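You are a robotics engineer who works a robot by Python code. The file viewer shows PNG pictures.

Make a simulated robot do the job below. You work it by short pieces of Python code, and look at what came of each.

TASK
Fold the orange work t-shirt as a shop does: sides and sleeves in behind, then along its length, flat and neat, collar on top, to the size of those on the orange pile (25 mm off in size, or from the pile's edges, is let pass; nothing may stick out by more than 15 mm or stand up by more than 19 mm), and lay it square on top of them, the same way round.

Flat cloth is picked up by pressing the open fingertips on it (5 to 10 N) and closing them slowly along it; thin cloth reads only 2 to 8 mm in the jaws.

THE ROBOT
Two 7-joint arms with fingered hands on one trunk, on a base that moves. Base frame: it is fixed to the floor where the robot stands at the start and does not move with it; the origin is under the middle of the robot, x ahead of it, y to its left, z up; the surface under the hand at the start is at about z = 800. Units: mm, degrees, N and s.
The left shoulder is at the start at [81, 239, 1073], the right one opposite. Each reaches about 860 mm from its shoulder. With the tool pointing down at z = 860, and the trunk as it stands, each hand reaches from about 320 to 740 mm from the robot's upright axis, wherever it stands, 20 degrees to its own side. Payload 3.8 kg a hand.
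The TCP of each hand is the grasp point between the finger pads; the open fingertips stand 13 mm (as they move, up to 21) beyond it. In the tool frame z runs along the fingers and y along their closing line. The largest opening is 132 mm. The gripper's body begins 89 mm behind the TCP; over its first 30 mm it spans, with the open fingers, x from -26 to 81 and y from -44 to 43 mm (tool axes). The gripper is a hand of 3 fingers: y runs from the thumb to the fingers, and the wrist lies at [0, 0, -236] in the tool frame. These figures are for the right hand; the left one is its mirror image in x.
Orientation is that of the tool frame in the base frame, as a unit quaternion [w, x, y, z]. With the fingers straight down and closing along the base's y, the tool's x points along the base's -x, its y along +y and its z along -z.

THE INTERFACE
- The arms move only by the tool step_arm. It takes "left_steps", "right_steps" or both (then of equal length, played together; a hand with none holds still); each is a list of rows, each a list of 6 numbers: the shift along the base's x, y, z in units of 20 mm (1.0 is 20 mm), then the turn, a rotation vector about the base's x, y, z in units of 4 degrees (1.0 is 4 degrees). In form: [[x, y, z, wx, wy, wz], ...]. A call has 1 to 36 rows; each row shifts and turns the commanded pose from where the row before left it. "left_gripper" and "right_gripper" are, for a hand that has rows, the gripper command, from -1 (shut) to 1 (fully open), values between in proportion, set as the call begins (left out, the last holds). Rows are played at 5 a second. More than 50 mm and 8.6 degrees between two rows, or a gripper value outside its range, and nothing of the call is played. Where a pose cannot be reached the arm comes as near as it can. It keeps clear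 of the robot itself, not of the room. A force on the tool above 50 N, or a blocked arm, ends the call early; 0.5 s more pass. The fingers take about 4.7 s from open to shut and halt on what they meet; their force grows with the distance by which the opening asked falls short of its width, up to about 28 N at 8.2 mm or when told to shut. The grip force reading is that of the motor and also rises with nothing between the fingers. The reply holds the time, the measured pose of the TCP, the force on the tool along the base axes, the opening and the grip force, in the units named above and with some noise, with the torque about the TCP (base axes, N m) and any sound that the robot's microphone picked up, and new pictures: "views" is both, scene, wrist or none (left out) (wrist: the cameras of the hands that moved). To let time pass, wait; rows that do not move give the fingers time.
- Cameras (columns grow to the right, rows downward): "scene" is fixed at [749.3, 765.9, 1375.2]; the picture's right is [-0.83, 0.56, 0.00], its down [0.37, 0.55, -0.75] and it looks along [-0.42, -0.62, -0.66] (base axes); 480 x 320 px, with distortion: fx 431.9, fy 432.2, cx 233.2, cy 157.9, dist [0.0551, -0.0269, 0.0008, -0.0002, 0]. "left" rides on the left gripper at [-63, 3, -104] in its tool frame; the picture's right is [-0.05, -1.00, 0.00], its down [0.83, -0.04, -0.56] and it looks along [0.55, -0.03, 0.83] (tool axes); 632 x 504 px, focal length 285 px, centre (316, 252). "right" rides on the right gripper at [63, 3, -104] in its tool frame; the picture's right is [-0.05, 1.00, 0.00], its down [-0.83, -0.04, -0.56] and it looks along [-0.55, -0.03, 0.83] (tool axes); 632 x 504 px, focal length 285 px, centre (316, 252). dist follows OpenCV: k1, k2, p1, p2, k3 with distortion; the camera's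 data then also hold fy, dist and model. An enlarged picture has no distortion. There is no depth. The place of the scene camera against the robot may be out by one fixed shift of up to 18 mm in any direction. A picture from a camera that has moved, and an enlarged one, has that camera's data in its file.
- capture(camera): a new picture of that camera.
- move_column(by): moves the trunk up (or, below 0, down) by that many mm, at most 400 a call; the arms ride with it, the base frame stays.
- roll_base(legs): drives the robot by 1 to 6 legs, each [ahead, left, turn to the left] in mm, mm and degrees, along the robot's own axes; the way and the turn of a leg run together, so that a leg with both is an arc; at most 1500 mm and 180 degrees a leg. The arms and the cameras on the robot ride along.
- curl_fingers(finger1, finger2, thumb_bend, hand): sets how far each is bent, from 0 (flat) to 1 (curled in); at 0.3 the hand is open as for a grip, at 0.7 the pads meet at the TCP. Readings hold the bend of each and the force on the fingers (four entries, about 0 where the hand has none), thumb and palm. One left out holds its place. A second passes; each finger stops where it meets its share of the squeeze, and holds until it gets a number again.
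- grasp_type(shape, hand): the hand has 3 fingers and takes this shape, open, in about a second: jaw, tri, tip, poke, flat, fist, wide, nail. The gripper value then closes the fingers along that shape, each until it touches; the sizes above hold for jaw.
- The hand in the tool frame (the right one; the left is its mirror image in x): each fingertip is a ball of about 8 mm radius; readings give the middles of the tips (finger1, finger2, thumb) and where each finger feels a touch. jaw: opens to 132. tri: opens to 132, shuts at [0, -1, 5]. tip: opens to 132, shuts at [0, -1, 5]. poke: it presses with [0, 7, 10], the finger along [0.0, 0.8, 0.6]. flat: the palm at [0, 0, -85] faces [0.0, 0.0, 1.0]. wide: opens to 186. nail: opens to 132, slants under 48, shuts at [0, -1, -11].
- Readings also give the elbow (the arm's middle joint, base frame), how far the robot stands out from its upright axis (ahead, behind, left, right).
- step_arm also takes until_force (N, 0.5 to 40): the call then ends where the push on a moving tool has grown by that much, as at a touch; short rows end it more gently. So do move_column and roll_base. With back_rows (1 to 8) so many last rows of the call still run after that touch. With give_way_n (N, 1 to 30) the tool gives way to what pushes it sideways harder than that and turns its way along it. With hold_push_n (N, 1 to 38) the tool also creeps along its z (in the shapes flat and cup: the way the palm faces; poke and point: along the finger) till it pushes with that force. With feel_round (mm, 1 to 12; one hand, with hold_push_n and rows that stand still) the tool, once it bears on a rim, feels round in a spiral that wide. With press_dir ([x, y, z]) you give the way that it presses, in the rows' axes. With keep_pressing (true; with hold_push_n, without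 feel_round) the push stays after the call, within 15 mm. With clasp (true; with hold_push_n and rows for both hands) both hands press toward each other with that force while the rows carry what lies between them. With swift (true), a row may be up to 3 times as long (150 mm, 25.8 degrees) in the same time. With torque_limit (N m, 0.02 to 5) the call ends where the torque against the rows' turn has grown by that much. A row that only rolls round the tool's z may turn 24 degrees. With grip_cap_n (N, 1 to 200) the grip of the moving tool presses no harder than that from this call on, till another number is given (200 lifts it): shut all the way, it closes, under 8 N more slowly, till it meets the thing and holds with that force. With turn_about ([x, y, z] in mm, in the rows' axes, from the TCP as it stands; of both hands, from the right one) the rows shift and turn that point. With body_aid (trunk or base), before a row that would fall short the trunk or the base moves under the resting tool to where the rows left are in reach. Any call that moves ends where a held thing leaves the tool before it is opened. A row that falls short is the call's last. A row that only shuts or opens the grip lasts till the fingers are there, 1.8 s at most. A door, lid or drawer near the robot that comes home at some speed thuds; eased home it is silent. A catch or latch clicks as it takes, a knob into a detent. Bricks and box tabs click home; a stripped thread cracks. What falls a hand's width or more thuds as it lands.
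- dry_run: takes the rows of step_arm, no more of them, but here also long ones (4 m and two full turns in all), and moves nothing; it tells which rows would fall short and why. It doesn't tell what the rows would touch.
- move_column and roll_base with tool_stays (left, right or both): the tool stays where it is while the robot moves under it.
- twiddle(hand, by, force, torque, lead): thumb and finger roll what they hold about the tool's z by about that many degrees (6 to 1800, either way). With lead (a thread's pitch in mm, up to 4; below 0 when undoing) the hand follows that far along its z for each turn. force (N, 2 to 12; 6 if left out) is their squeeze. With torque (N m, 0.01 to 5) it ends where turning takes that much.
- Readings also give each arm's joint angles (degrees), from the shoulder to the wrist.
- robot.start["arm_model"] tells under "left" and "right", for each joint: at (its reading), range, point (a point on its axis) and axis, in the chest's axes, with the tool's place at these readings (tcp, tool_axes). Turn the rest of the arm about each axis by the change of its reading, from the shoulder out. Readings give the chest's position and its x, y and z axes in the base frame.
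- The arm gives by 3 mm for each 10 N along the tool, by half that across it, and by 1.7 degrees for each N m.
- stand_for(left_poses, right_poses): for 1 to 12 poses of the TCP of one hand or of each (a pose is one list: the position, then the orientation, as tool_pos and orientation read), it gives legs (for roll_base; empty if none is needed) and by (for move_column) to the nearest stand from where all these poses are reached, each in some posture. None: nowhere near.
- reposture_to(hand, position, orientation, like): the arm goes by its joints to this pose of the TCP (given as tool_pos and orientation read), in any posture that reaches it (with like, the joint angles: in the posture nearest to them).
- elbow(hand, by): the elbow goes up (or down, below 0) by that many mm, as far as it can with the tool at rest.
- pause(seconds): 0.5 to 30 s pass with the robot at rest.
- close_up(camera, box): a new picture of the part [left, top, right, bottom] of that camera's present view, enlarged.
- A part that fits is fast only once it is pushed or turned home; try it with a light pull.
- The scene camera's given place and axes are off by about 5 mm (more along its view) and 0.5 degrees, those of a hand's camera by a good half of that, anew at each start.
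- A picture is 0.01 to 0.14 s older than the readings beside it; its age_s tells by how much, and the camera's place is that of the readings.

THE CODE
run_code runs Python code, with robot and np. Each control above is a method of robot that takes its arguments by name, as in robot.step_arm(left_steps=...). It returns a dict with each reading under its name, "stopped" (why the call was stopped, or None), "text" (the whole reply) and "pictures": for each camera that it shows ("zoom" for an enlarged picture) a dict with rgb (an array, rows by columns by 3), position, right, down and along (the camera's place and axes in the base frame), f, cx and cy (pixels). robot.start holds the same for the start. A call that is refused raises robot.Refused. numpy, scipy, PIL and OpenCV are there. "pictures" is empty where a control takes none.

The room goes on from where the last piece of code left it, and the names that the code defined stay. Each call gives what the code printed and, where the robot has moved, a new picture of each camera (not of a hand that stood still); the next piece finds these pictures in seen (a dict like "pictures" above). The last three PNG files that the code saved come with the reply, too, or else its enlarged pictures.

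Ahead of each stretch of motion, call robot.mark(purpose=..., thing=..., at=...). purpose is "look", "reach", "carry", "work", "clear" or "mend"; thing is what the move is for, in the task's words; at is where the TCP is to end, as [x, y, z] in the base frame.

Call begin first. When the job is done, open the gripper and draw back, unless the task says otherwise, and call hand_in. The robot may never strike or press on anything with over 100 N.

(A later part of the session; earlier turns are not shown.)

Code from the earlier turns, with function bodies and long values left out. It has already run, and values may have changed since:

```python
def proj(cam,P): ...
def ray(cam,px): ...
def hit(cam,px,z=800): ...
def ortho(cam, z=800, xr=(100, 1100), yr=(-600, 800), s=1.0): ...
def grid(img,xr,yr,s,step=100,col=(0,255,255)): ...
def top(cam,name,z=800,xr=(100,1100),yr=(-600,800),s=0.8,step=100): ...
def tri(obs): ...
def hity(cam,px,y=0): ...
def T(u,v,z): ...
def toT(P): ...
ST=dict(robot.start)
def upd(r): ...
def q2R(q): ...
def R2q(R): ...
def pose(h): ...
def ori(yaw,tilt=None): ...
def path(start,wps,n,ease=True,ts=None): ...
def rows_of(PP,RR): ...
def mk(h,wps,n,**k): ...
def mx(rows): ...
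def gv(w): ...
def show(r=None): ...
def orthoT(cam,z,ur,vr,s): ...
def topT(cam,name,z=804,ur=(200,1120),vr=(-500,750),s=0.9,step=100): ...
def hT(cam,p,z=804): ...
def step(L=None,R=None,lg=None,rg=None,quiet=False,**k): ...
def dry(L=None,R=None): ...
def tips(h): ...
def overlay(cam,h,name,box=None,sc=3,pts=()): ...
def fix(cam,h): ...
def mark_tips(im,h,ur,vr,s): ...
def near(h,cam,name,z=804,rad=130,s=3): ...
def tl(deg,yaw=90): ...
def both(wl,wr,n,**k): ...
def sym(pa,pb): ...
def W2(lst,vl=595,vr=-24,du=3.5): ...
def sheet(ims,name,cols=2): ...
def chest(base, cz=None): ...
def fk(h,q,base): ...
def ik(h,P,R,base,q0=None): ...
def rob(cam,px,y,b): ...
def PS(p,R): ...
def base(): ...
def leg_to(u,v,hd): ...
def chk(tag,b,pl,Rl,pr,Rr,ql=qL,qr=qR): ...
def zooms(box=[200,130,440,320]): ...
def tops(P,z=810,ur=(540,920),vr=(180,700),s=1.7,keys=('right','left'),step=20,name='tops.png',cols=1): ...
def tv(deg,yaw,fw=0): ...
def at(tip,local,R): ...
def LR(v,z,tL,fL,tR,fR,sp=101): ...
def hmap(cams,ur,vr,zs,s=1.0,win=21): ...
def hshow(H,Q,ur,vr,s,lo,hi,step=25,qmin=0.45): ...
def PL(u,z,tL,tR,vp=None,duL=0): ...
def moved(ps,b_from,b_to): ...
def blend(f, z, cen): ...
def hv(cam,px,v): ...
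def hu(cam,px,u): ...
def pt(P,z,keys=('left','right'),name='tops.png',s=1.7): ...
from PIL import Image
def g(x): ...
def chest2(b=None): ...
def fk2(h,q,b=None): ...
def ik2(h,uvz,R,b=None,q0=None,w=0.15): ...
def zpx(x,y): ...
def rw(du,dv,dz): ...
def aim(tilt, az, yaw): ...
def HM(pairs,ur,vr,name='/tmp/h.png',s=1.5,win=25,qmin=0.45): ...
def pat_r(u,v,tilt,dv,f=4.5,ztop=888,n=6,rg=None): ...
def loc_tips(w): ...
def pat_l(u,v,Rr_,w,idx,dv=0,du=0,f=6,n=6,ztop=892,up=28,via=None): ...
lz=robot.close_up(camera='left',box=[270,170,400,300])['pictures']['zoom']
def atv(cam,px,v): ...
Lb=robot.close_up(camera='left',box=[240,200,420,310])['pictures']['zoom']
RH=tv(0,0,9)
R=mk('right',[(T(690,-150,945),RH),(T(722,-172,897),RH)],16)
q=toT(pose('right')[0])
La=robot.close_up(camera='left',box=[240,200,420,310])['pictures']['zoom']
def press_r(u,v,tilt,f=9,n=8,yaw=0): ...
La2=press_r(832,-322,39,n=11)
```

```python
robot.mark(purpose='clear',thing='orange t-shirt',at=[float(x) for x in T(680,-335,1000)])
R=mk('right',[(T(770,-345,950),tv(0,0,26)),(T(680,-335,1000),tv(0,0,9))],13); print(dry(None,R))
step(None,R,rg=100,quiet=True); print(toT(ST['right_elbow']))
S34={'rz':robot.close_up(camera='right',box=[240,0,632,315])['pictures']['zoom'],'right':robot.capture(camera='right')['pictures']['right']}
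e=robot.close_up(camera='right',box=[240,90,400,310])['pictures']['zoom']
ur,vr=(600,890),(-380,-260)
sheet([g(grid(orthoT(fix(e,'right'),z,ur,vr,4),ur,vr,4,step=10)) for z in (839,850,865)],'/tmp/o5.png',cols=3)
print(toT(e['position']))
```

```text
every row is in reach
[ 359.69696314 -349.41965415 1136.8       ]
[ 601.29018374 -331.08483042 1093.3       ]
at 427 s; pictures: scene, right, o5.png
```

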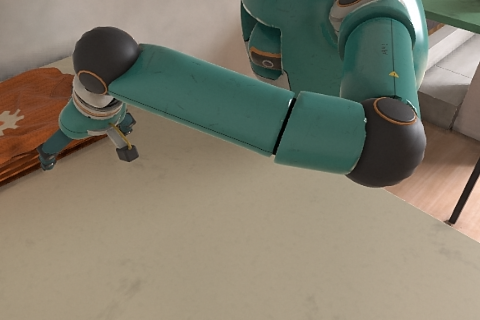

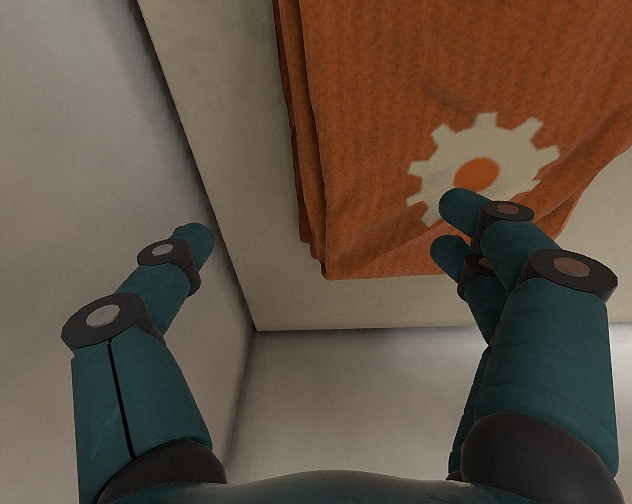

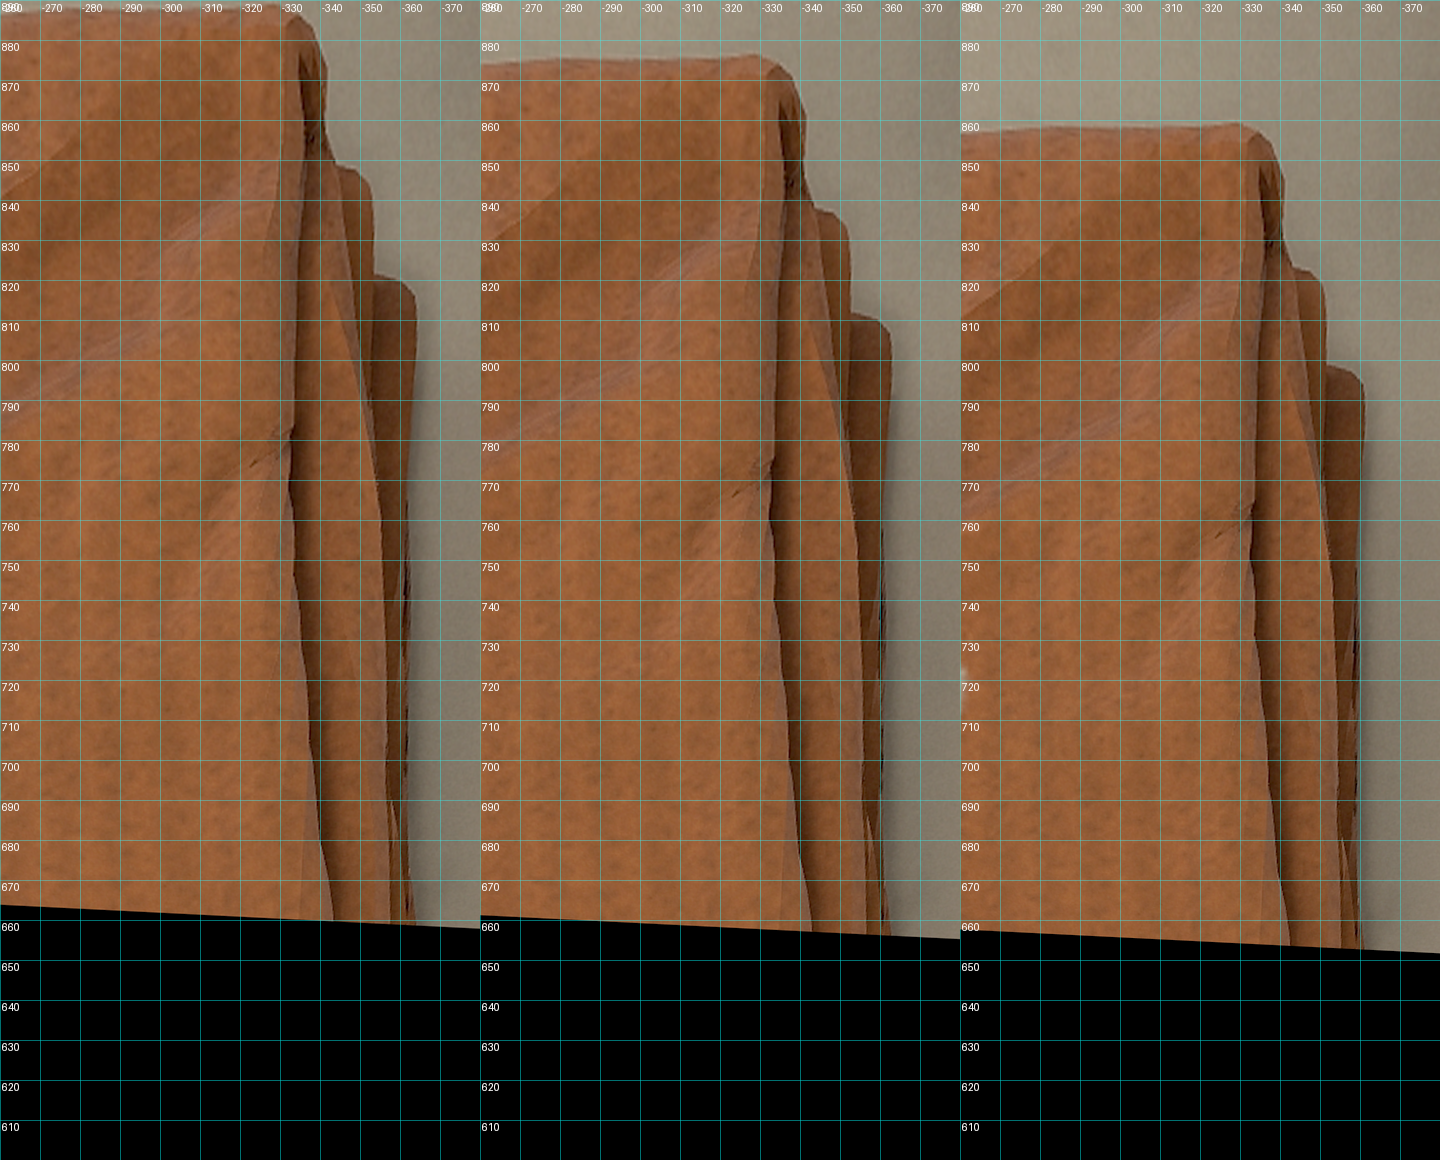

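```python
def smooth_r(u,v,tilt,dv,n,f=4,rg=None):
    Rr_=tv(0,0,tilt); P0=np.array([u,v,888.])-toT(Rr_.apply([0,28,6]))
    robot.mark(purpose='work',thing='right side of the orange t-shirt',at=[float(x) for x in T(P0[0],P0[1]+dv,P0[2]-26)])
    R=mk('right',[(T(*P0),Rr_)],n); d=dry(None,R+[rw(0,0,-30),rw(0,dv,0)])
    if 'every row' not in d: print(d); return
    step(None,R,rg=rg,quiet=True)
    step(None,[rw(0,0,-4.8)]*9,until_force=f,quiet=True)
    print('touch',[toT(t).round(1) for t in tips('right')],toT(ST['right_elbow']).round())
    step(None,[rw(0,0,0)]+[rw(0,dv/5,0)]*5,hold_push_n=f,press_dir=[0,0,-1],quiet=True)
    q=toT(pose('right')[0])
    step(None,mk('right',[(T(q[0],q[1],q[2]+30),Rr_)],5),quiet=True)
    c=robot.capture(camera='right')['pictures']['right']
    return c,robot.close_up(camera='left',box=[240,200,420,310])['pictures']['zoom']
c1,La3=smooth_r(757,-315,21,-16,n=12,rg=40)
ur,vr=(660,890),(-380,-260)
sheet([g(grid(orthoT(fix(c1,'right'),z,ur,vr,4),ur,vr,4,step=10)) for z in (848,863)],'/tmp/o6.png',cols=2)
sheet([g(np.rot90(z['rgb'],2)) for z in (La2,La3)],'/tmp/p7.png'); print(toT(c1['position']))
```

```text
touch [array([ 744.9, -316.3,  858.9]), array([ 768.3, -314. ,  866.6]), array([ 755.9, -371.8,  863.2])] [ 374. -335. 1061.]
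[ 658.27502557 -355.45874686  970.2       ]
at 436 s; pictures: scene, right, o6.png, p7.png
```

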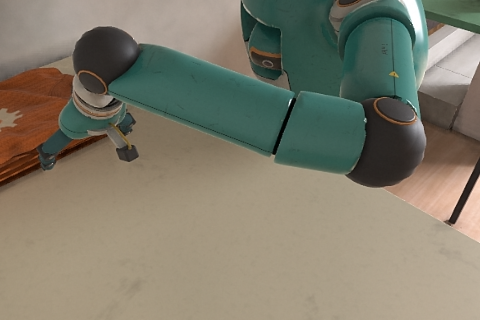

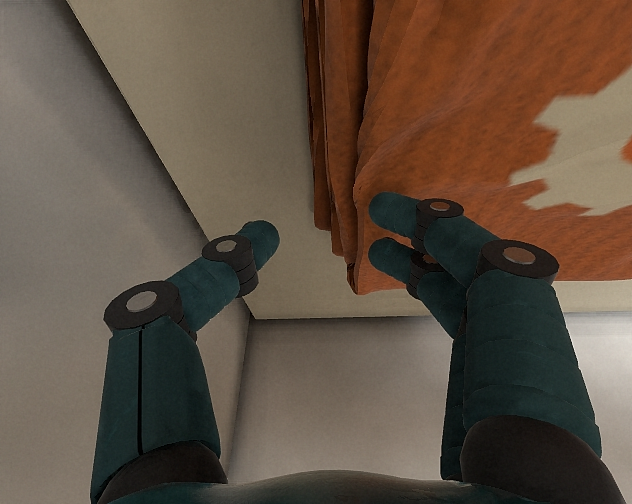

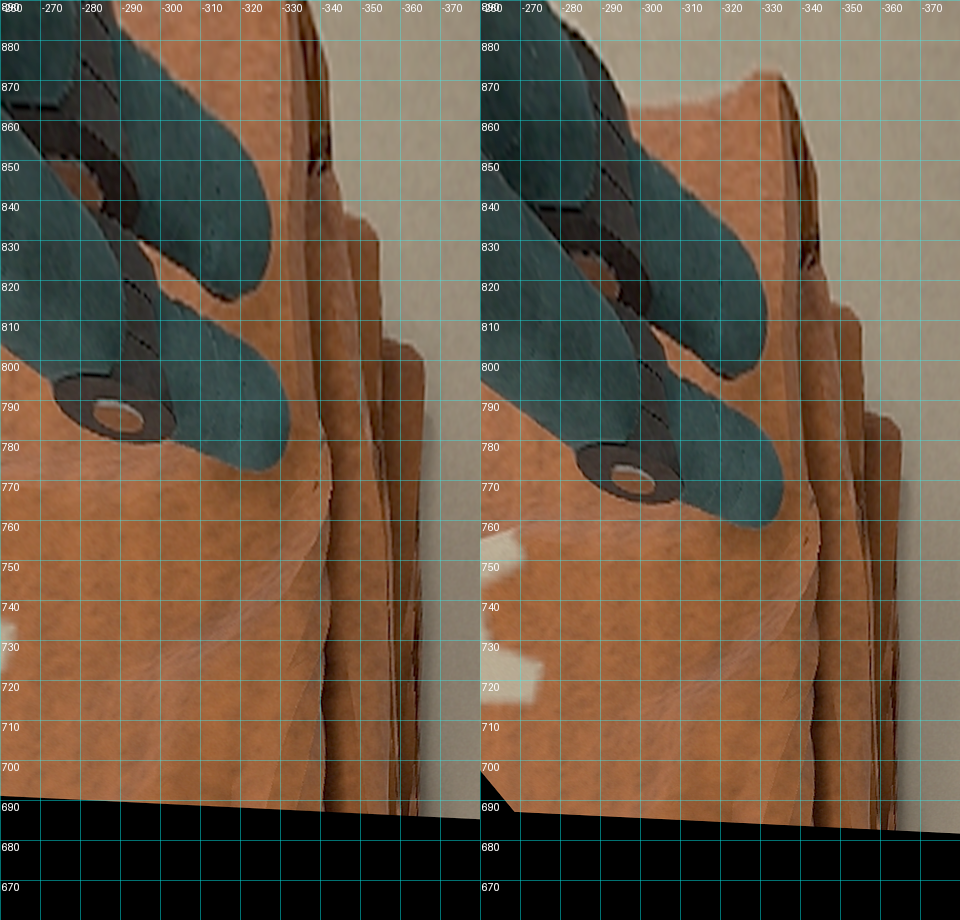

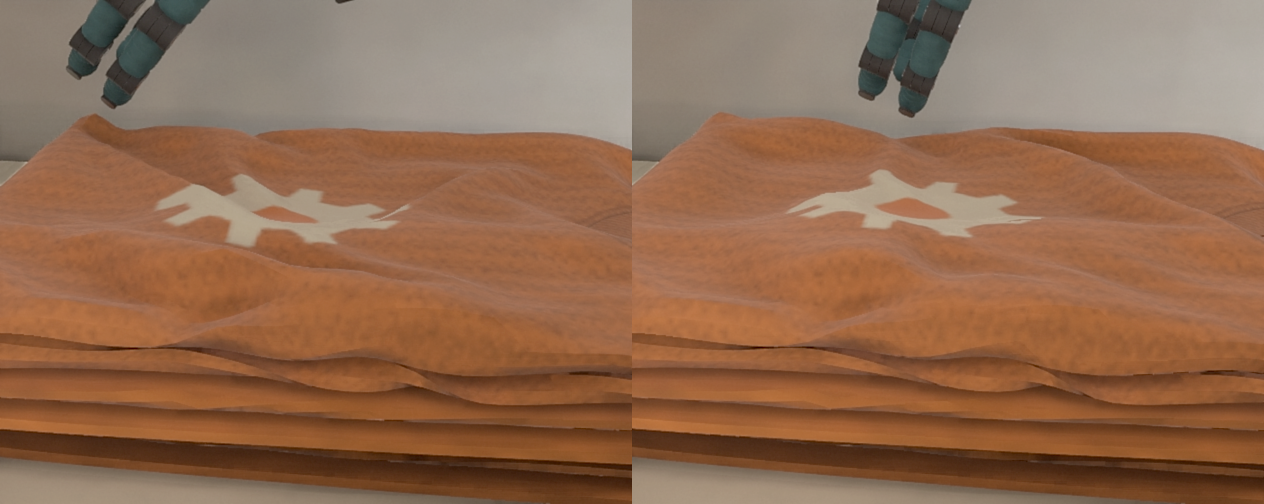

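```python
c2,La4=smooth_r(690,-322,8,-12,n=8)
ur,vr=(610,840),(-380,-260)
sheet([g(grid(orthoT(fix(c2,'right'),z,ur,vr,4),ur,vr,4,step=10)) for z in (848,863)],'/tmp/o7.png',cols=2)
sheet([g(np.rot90(z['rgb'],2)) for z in (La3,La4)],'/tmp/p8.png'); print(toT(c2['position']))
```

```text
touch [array([ 678. , -320.6,  858. ]), array([ 702.2, -319.7,  860.6]), array([ 689.2, -377.5,  860.4])] [ 359. -354. 1062.]
[ 612.94180502 -357.50792111  988.9       ]
at 443 s; pictures: scene, right, o7.png, p8.png
```

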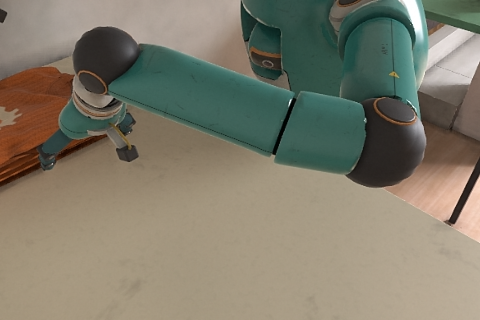

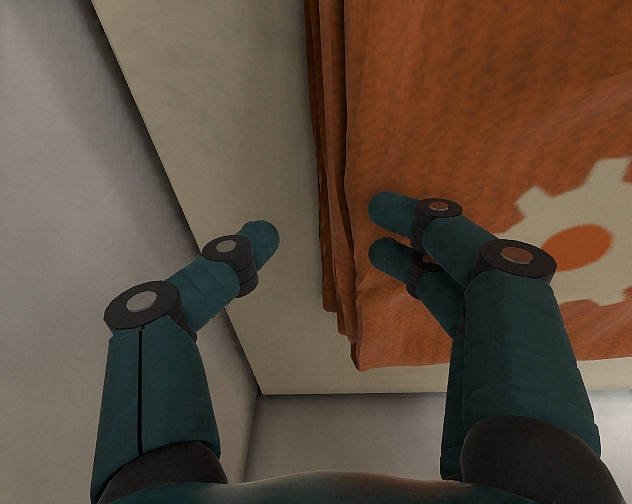

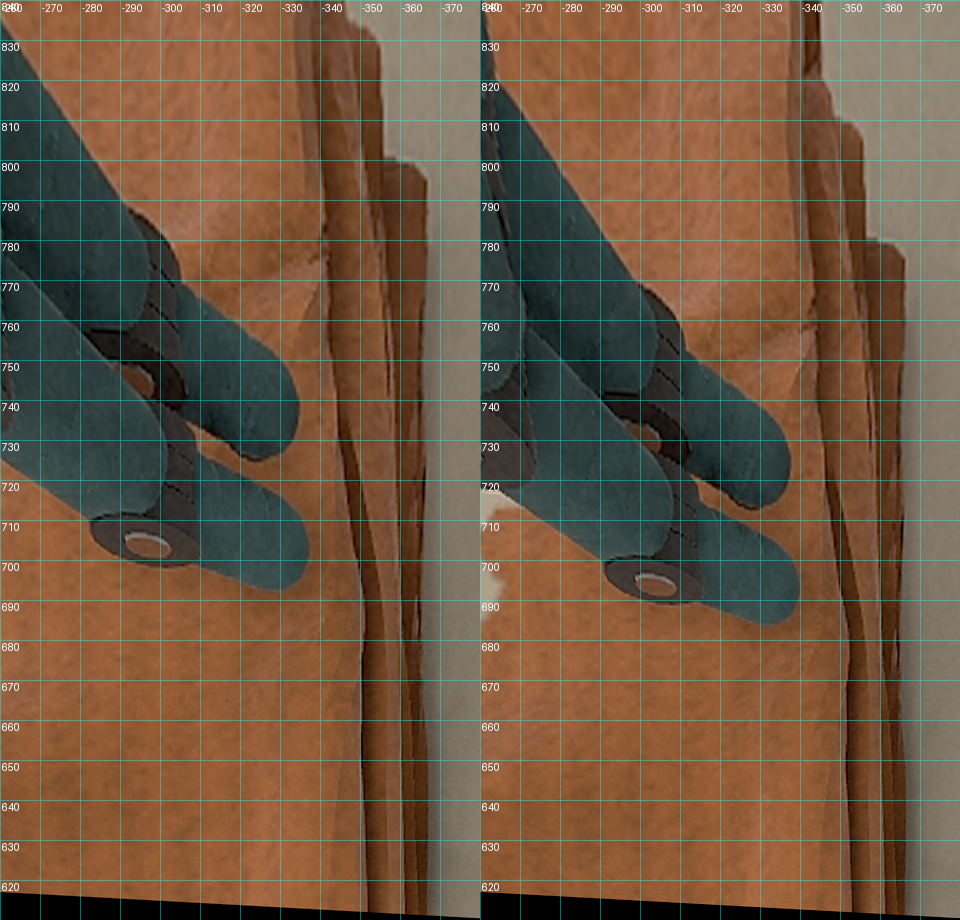

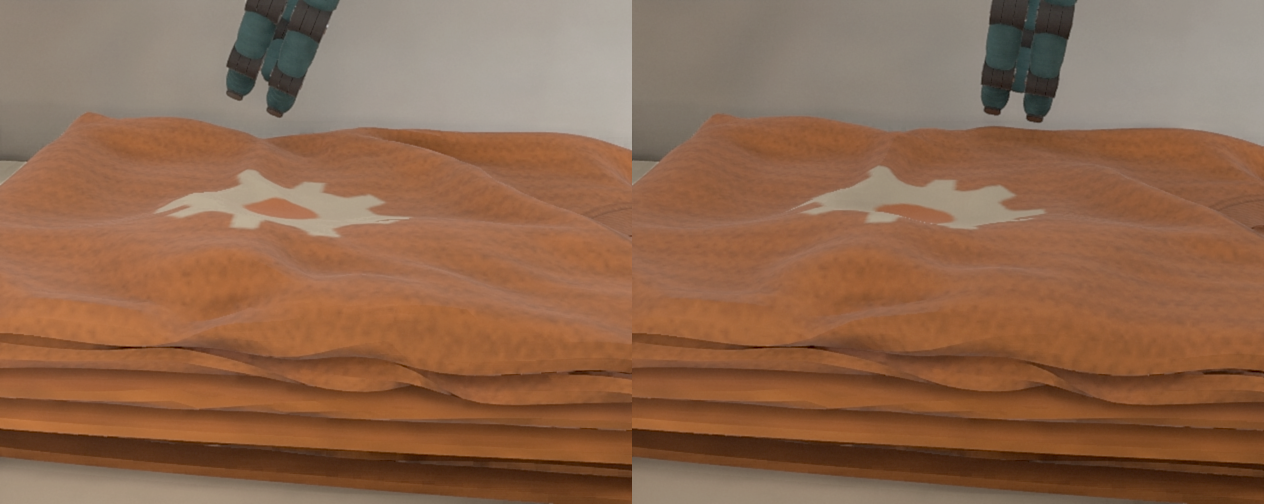

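```python
RF=tv(0,0,-5)
print(ik2('right',(605,-275,1030),RF),ik2('right',(595,-140,1030),RF))
robot.mark(purpose='clear',thing='orange t-shirt',at=[float(x) for x in T(595,-140,1030)])
R=mk('right',[(T(670,-345,950),tv(0,0,5)),(T(610,-275,1030),RF)],14); d=dry(None,R); print(d)
step(None,R,rg=132,quiet=True); print(toT(ST['right_elbow']))
robot.pause(seconds=0.8)
S35={'right':robot.capture(camera='right')['pictures']['right'],'rz':robot.close_up(camera='right',box=[190,0,570,370])['pictures']['zoom']}
step(None,mk('right',[(T(600,-160,1030),RF)],8),quiet=True)
S36={'right':robot.capture(camera='right')['pictures']['right'],'rz':robot.close_up(camera='right',box=[60,0,440,370])['pictures']['zoom']}
ur,vr=(470,900),(-400,-50)
sheet([g(grid(orthoT(fix(S['rz'],'right'),852,ur,vr,2.4),ur,vr,2.4,step=25)) for S in (S35,S36)],'/tmp/o8.png')
ur,vr=(490,880),(-370,-75)
H,Q=hmap([fix(S35['rz'],'right'),fix(S36['rz'],'right')],ur,vr,np.arange(830,890,1.0),s=2.2,win=31)
Image.fromarray(hshow(H,Q,ur,vr,2.2,840,885,step=20,qmin=0.4)).save('/tmp/h3.png')
```

```text
(0.0, array([ 121.,   51.,  -64.,   62.,   96., -114.,  -68.]), array([ 353., -348., 1165.]), array([ 626., -275., 1265.])) (0.0, array([ 123.,   41.,  -60.,   71.,   98., -114.,  -48.]), array([ 386., -300., 1160.]), array([ 616., -140., 1265.]))
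every row is in reach
[ 350.59383597 -344.38149221 1182.        ]
at 449 s; pictures: scene, right, o8.png, h3.png
```

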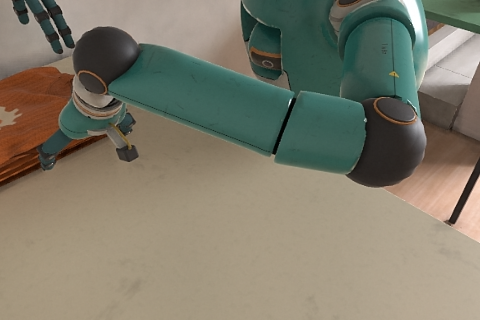

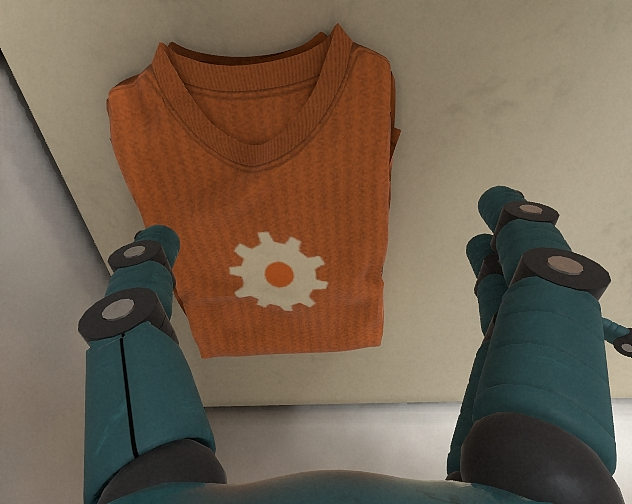

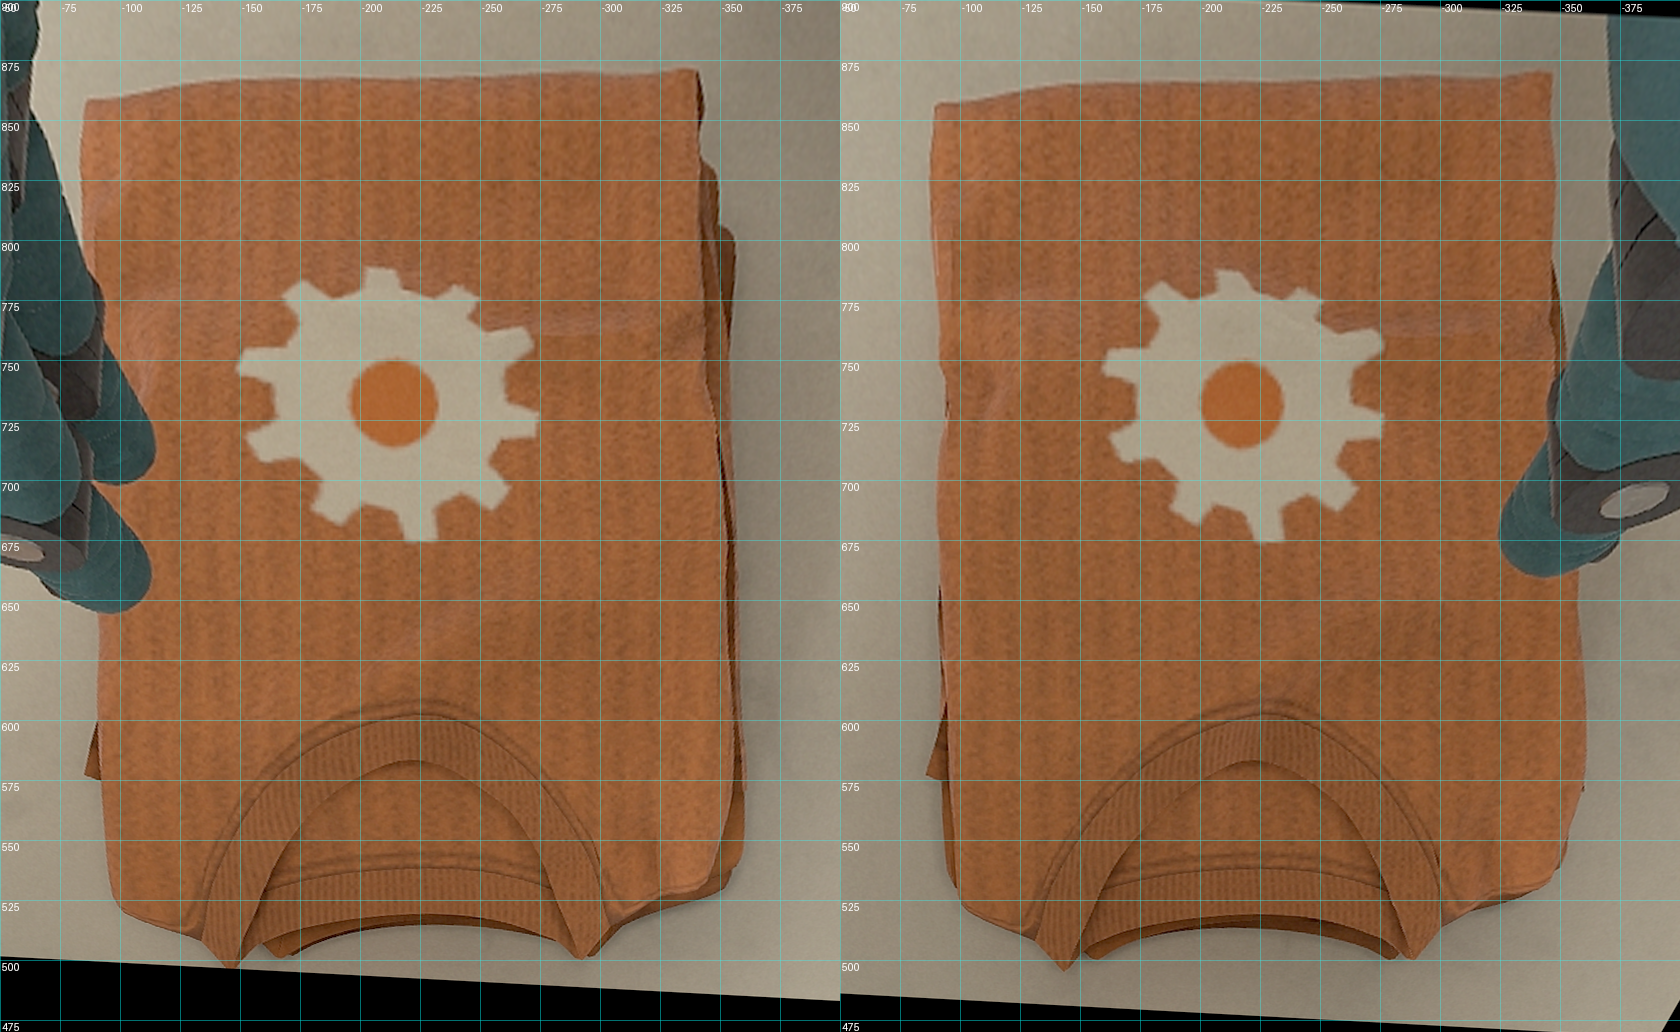

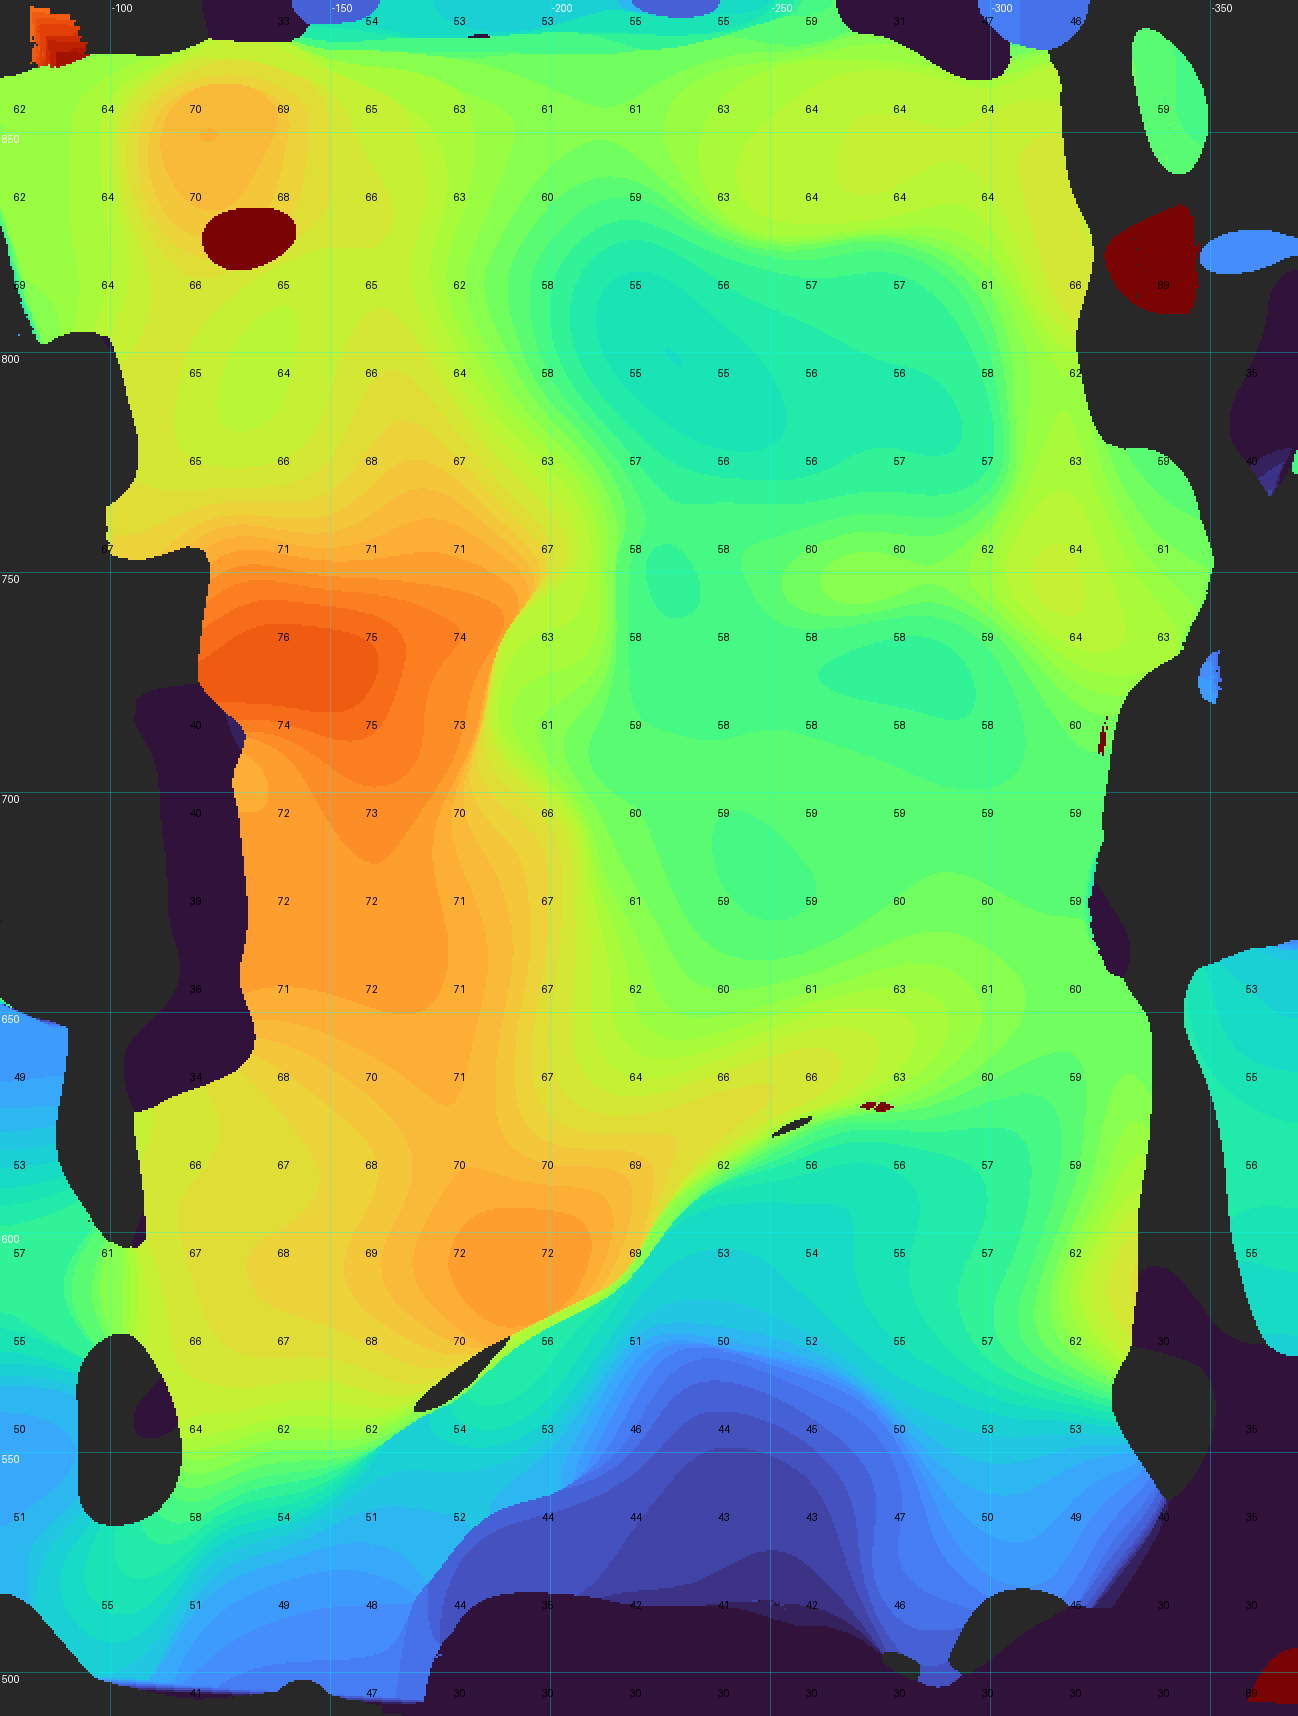

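```python
Lb=robot.close_up(camera='left',box=[240,200,420,310])['pictures']['zoom']
RA=tv(-9,0,7); RB=tv(4,0,7)
robot.mark(purpose='work',thing='hump on the orange t-shirt',at=[float(x) for x in T(728,-146,864)])
R=mk('right',[(T(680,-152,960),tv(-5,0,3)),(T(728,-147,897),RA)],21); print(dry(None,R+[rw(0,0,-35)]))
step(None,R,rg=12,quiet=True)
step(None,[rw(0,0,-4.8)]*9,until_force=7,quiet=True)
print([toT(t).round(1) for t in tips('right')],ST['right_force'],ST['right_width'])
w=np.degrees((RB*RA.inv()).as_rotvec())/4/5
step(None,[[0,0,0]+[float(x) for x in w]]*5+[[0]*6]*2,hold_push_n=11,press_dir=[0,0,-1],quiet=True)
print([toT(t).round(1) for t in tips('right')],ST['right_force'])
Lm=robot.close_up(camera='left',box=[240,200,420,310])['pictures']['zoom']
q=toT(pose('right')[0])
robot.mark(purpose='clear',thing='orange t-shirt',at=[float(x) for x in T(625,-215,1030)])
step(None,mk('right',[(T(q[0],q[1],q[2]+35),RB),(T(625,-215,1030),tv(0,0,0))],18),rg=132,quiet=True)
robot.pause(seconds=1.2)
La=robot.close_up(camera='left',box=[240,200,420,310])['pictures']['zoom']
S37={'right':robot.capture(camera='right')['pictures']['right'],'rz':robot.close_up(camera='right',box=[130,0,500,350])['pictures']['zoom']}
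sheet([g(np.rot90(z['rgb'],2)) for z in (Lb,Lm,La)],'/tmp/p9.png')
```

```text
every row is in reach
[array([ 716.1, -131.7,  864.4]), array([ 740.3, -131.8,  866.3]), array([ 728.8, -159.7,  862.7])] [0.2, 0.0, 3.5] 11.8
[array([ 716.3, -130.8,  856.9]), array([ 740.2, -129.4,  858.9]), array([ 728.4, -158.2,  861.8])] [-0.7, 2.2, 10.1]
at 463 s; pictures: scene, right, p9.png
```

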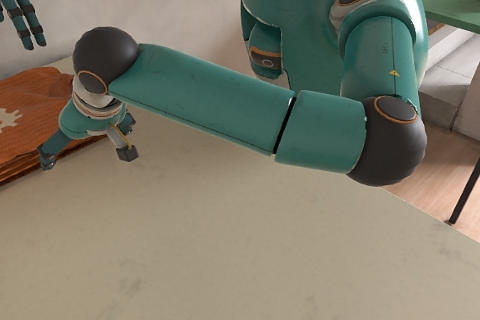

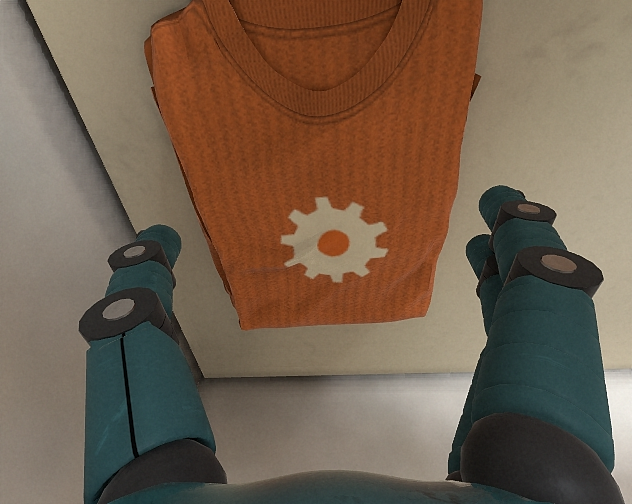

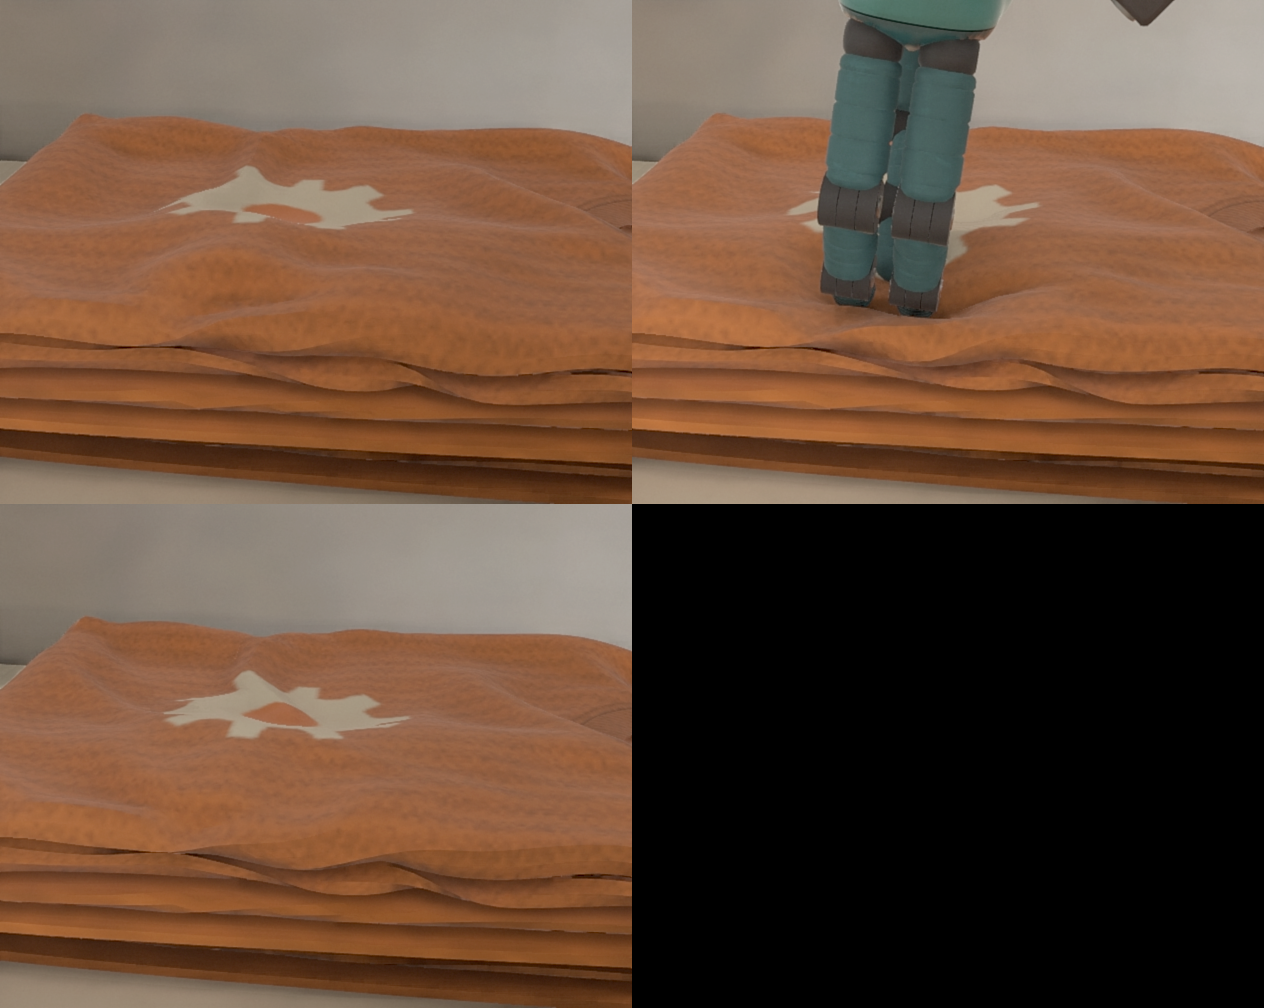

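```python
robot.mark(purpose='clear',thing='orange t-shirt',at=[float(x) for x in T(615,-115,1035)])
step(None,mk('right',[(T(615,-115,1035),tv(0,0,0))],8))
S38={'right':robot.capture(camera='right')['pictures']['right'],'rz':robot.close_up(camera='right',box=[30,0,400,350])['pictures']['zoom']}
ur,vr=(530,890),(-390,-60)
sheet([g(grid(orthoT(fix(S['rz'],'right'),z,ur,vr,2.6),ur,vr,2.6,step=20)) for S,z in ((S37,860),(S38,855))],'/tmp/o9.png')
ur,vr=(550,880),(-370,-75)
H,Q=hmap([fix(S37['rz'],'right'),fix(S38['rz'],'right')],ur,vr,np.arange(835,890,1.0),s=2.2,win=31)
Image.fromarray(hshow(H,Q,ur,vr,2.2,840,885,step=20,qmin=0.4)).save('/tmp/h4.png')
```

```text
t 465.3 stopped None
left uvz [679.8  79.9 950.3] F [ 0.6 -0.7  1.5] w 97.6 gf 0.0 ff [0.1, 0.0, 0.1, 0.0, 0.0, 0.0] J [87.8, 77.9, -45.8, 102.8, -72.5, 69.1, 63.5]
right uvz [ 615.9 -114.6 1035.5] F [-0.  -0.1 -0.6] w 130.6 gf 0.1 ff [0.1, 0.0, 0.1, 0.0, 0.1, 0.0] J [130.0, 40.0, -71.8, 69.6, 104.0, -104.0, -48.0]
at 465 s; pictures: scene, right, o9.png, h4.png
```

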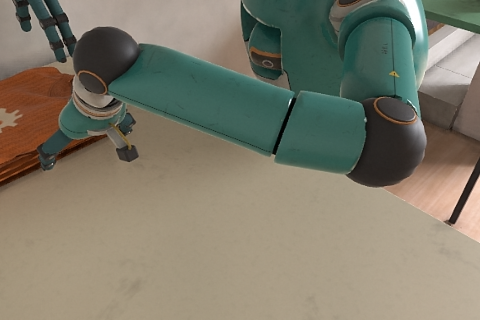

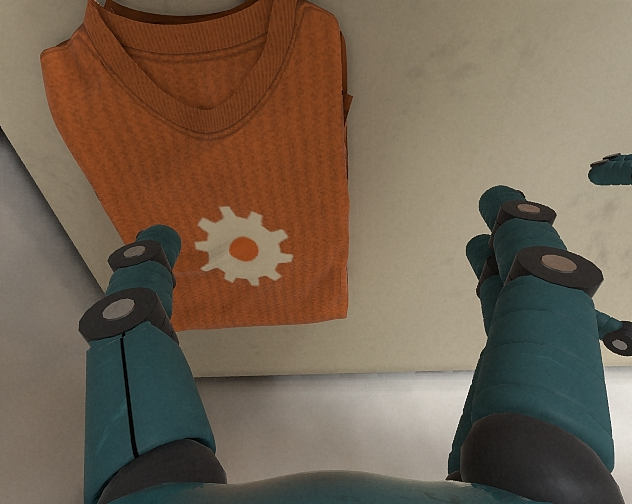

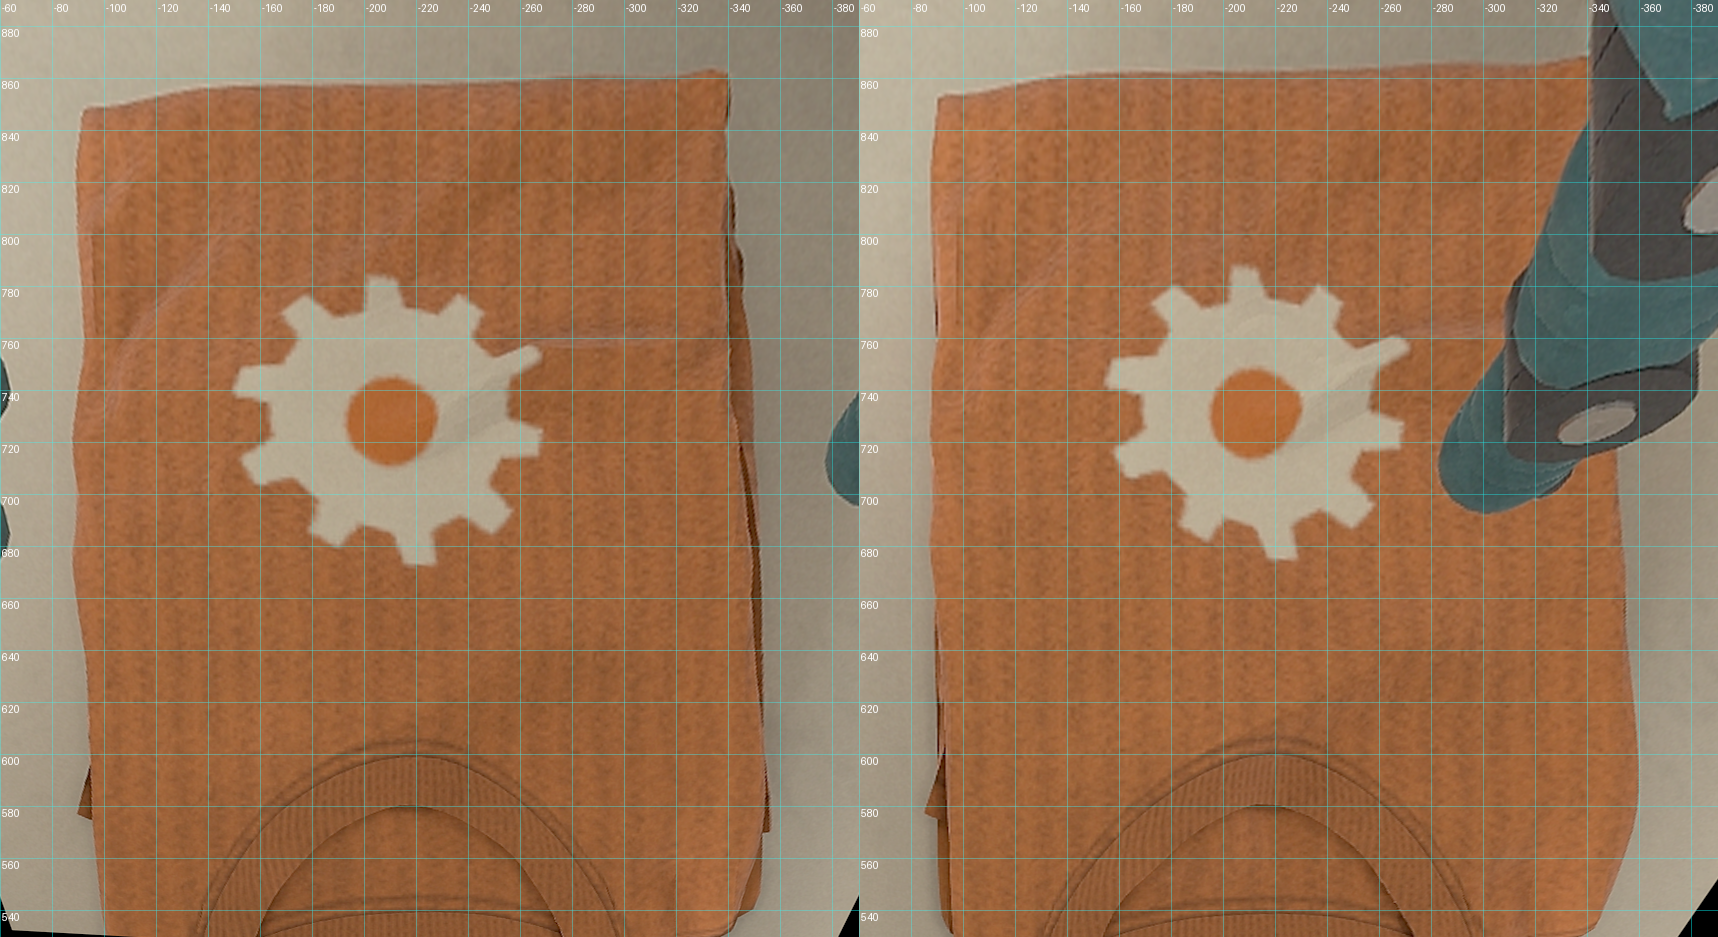

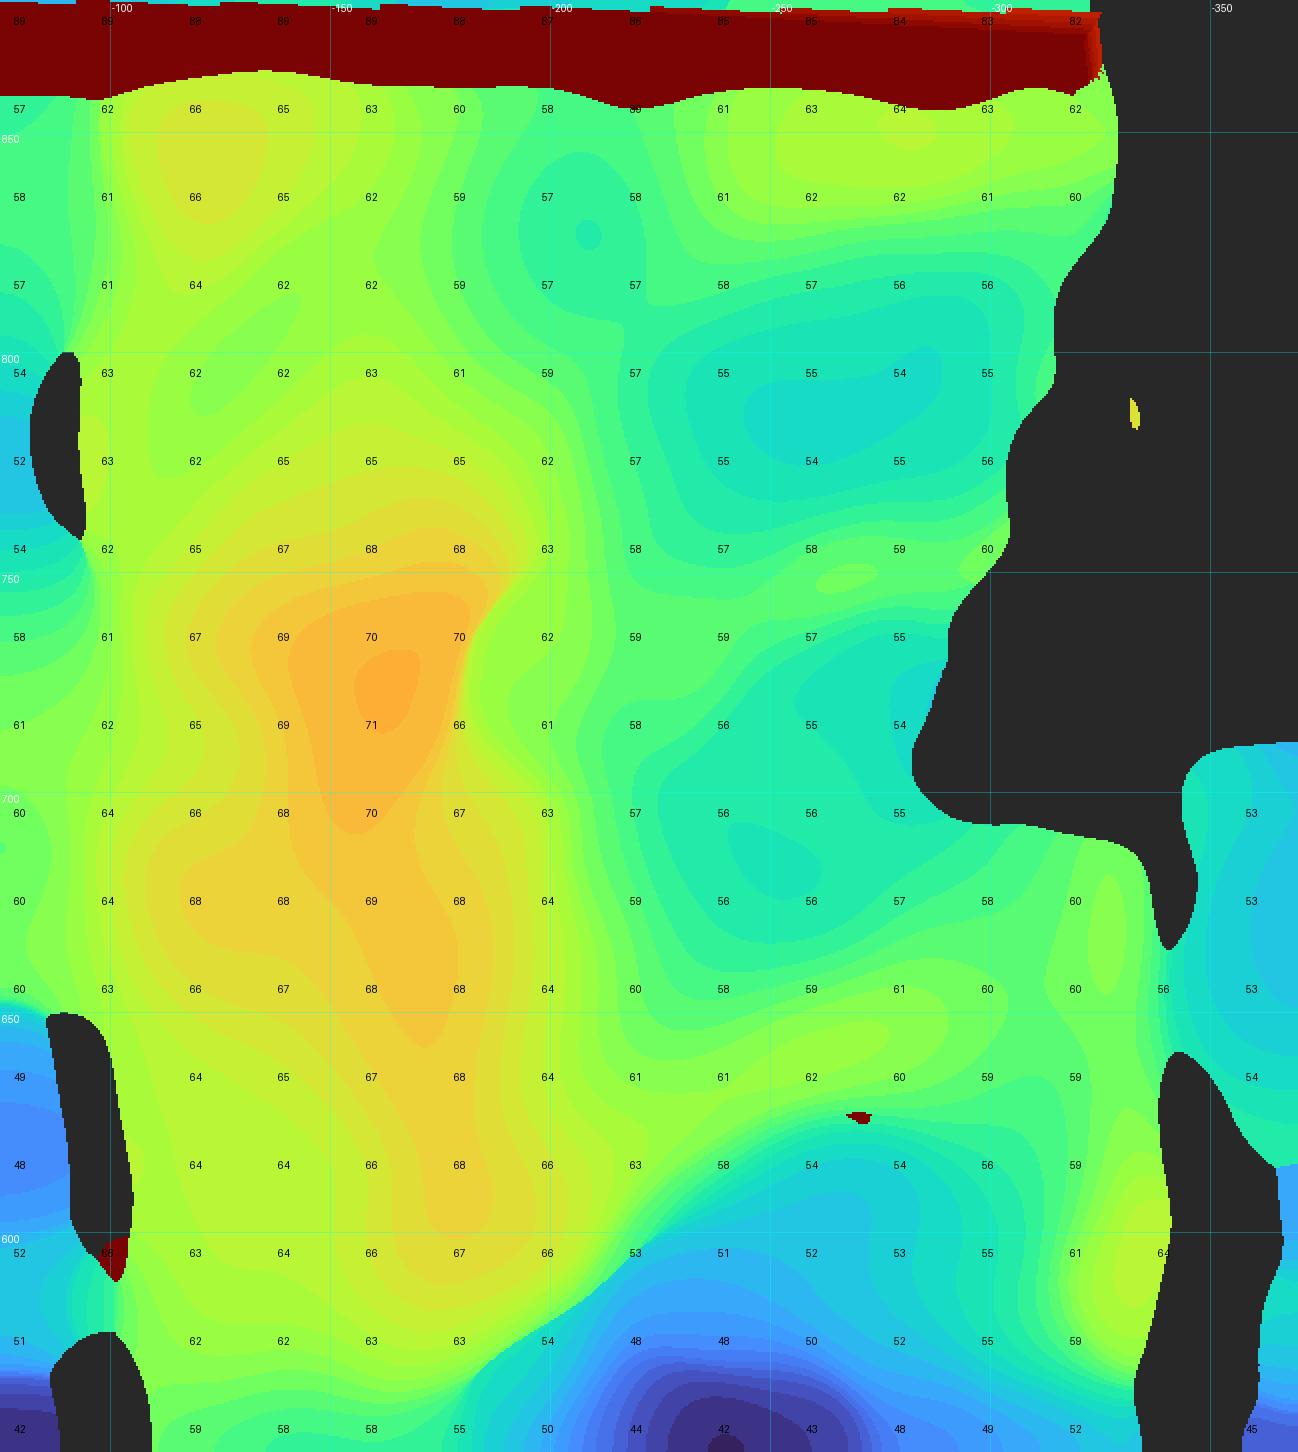

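```python
robot.mark(purpose='clear',thing='orange t-shirt',at=[float(x) for x in T(500,-10,1070)])
wl=[(T(570,250,1060),tv(10,70,5))]
wr=[(T(500,-10,1070),tv(0,0,5))]
L,R=both(wl,wr,15); d=dry(L,R); print(d, ik2('right',(500,-10,1070),tv(0,0,5)), ik2('left',(570,250,1060),tv(10,70,5)))
```

```text
every row is in reach (0.0, array([ 137.,   41.,  -67.,   98.,  112., -100.,  -18.]), array([ 368., -279., 1235.]), array([ 479.,  -10., 1305.])) (0.0, array([ 98., 103., -36., 121., -61.,  99.,  51.]), array([ 439.,  544., 1176.]), array([ 550.,  291., 1292.]))
at 465 s; pictures: scene
```

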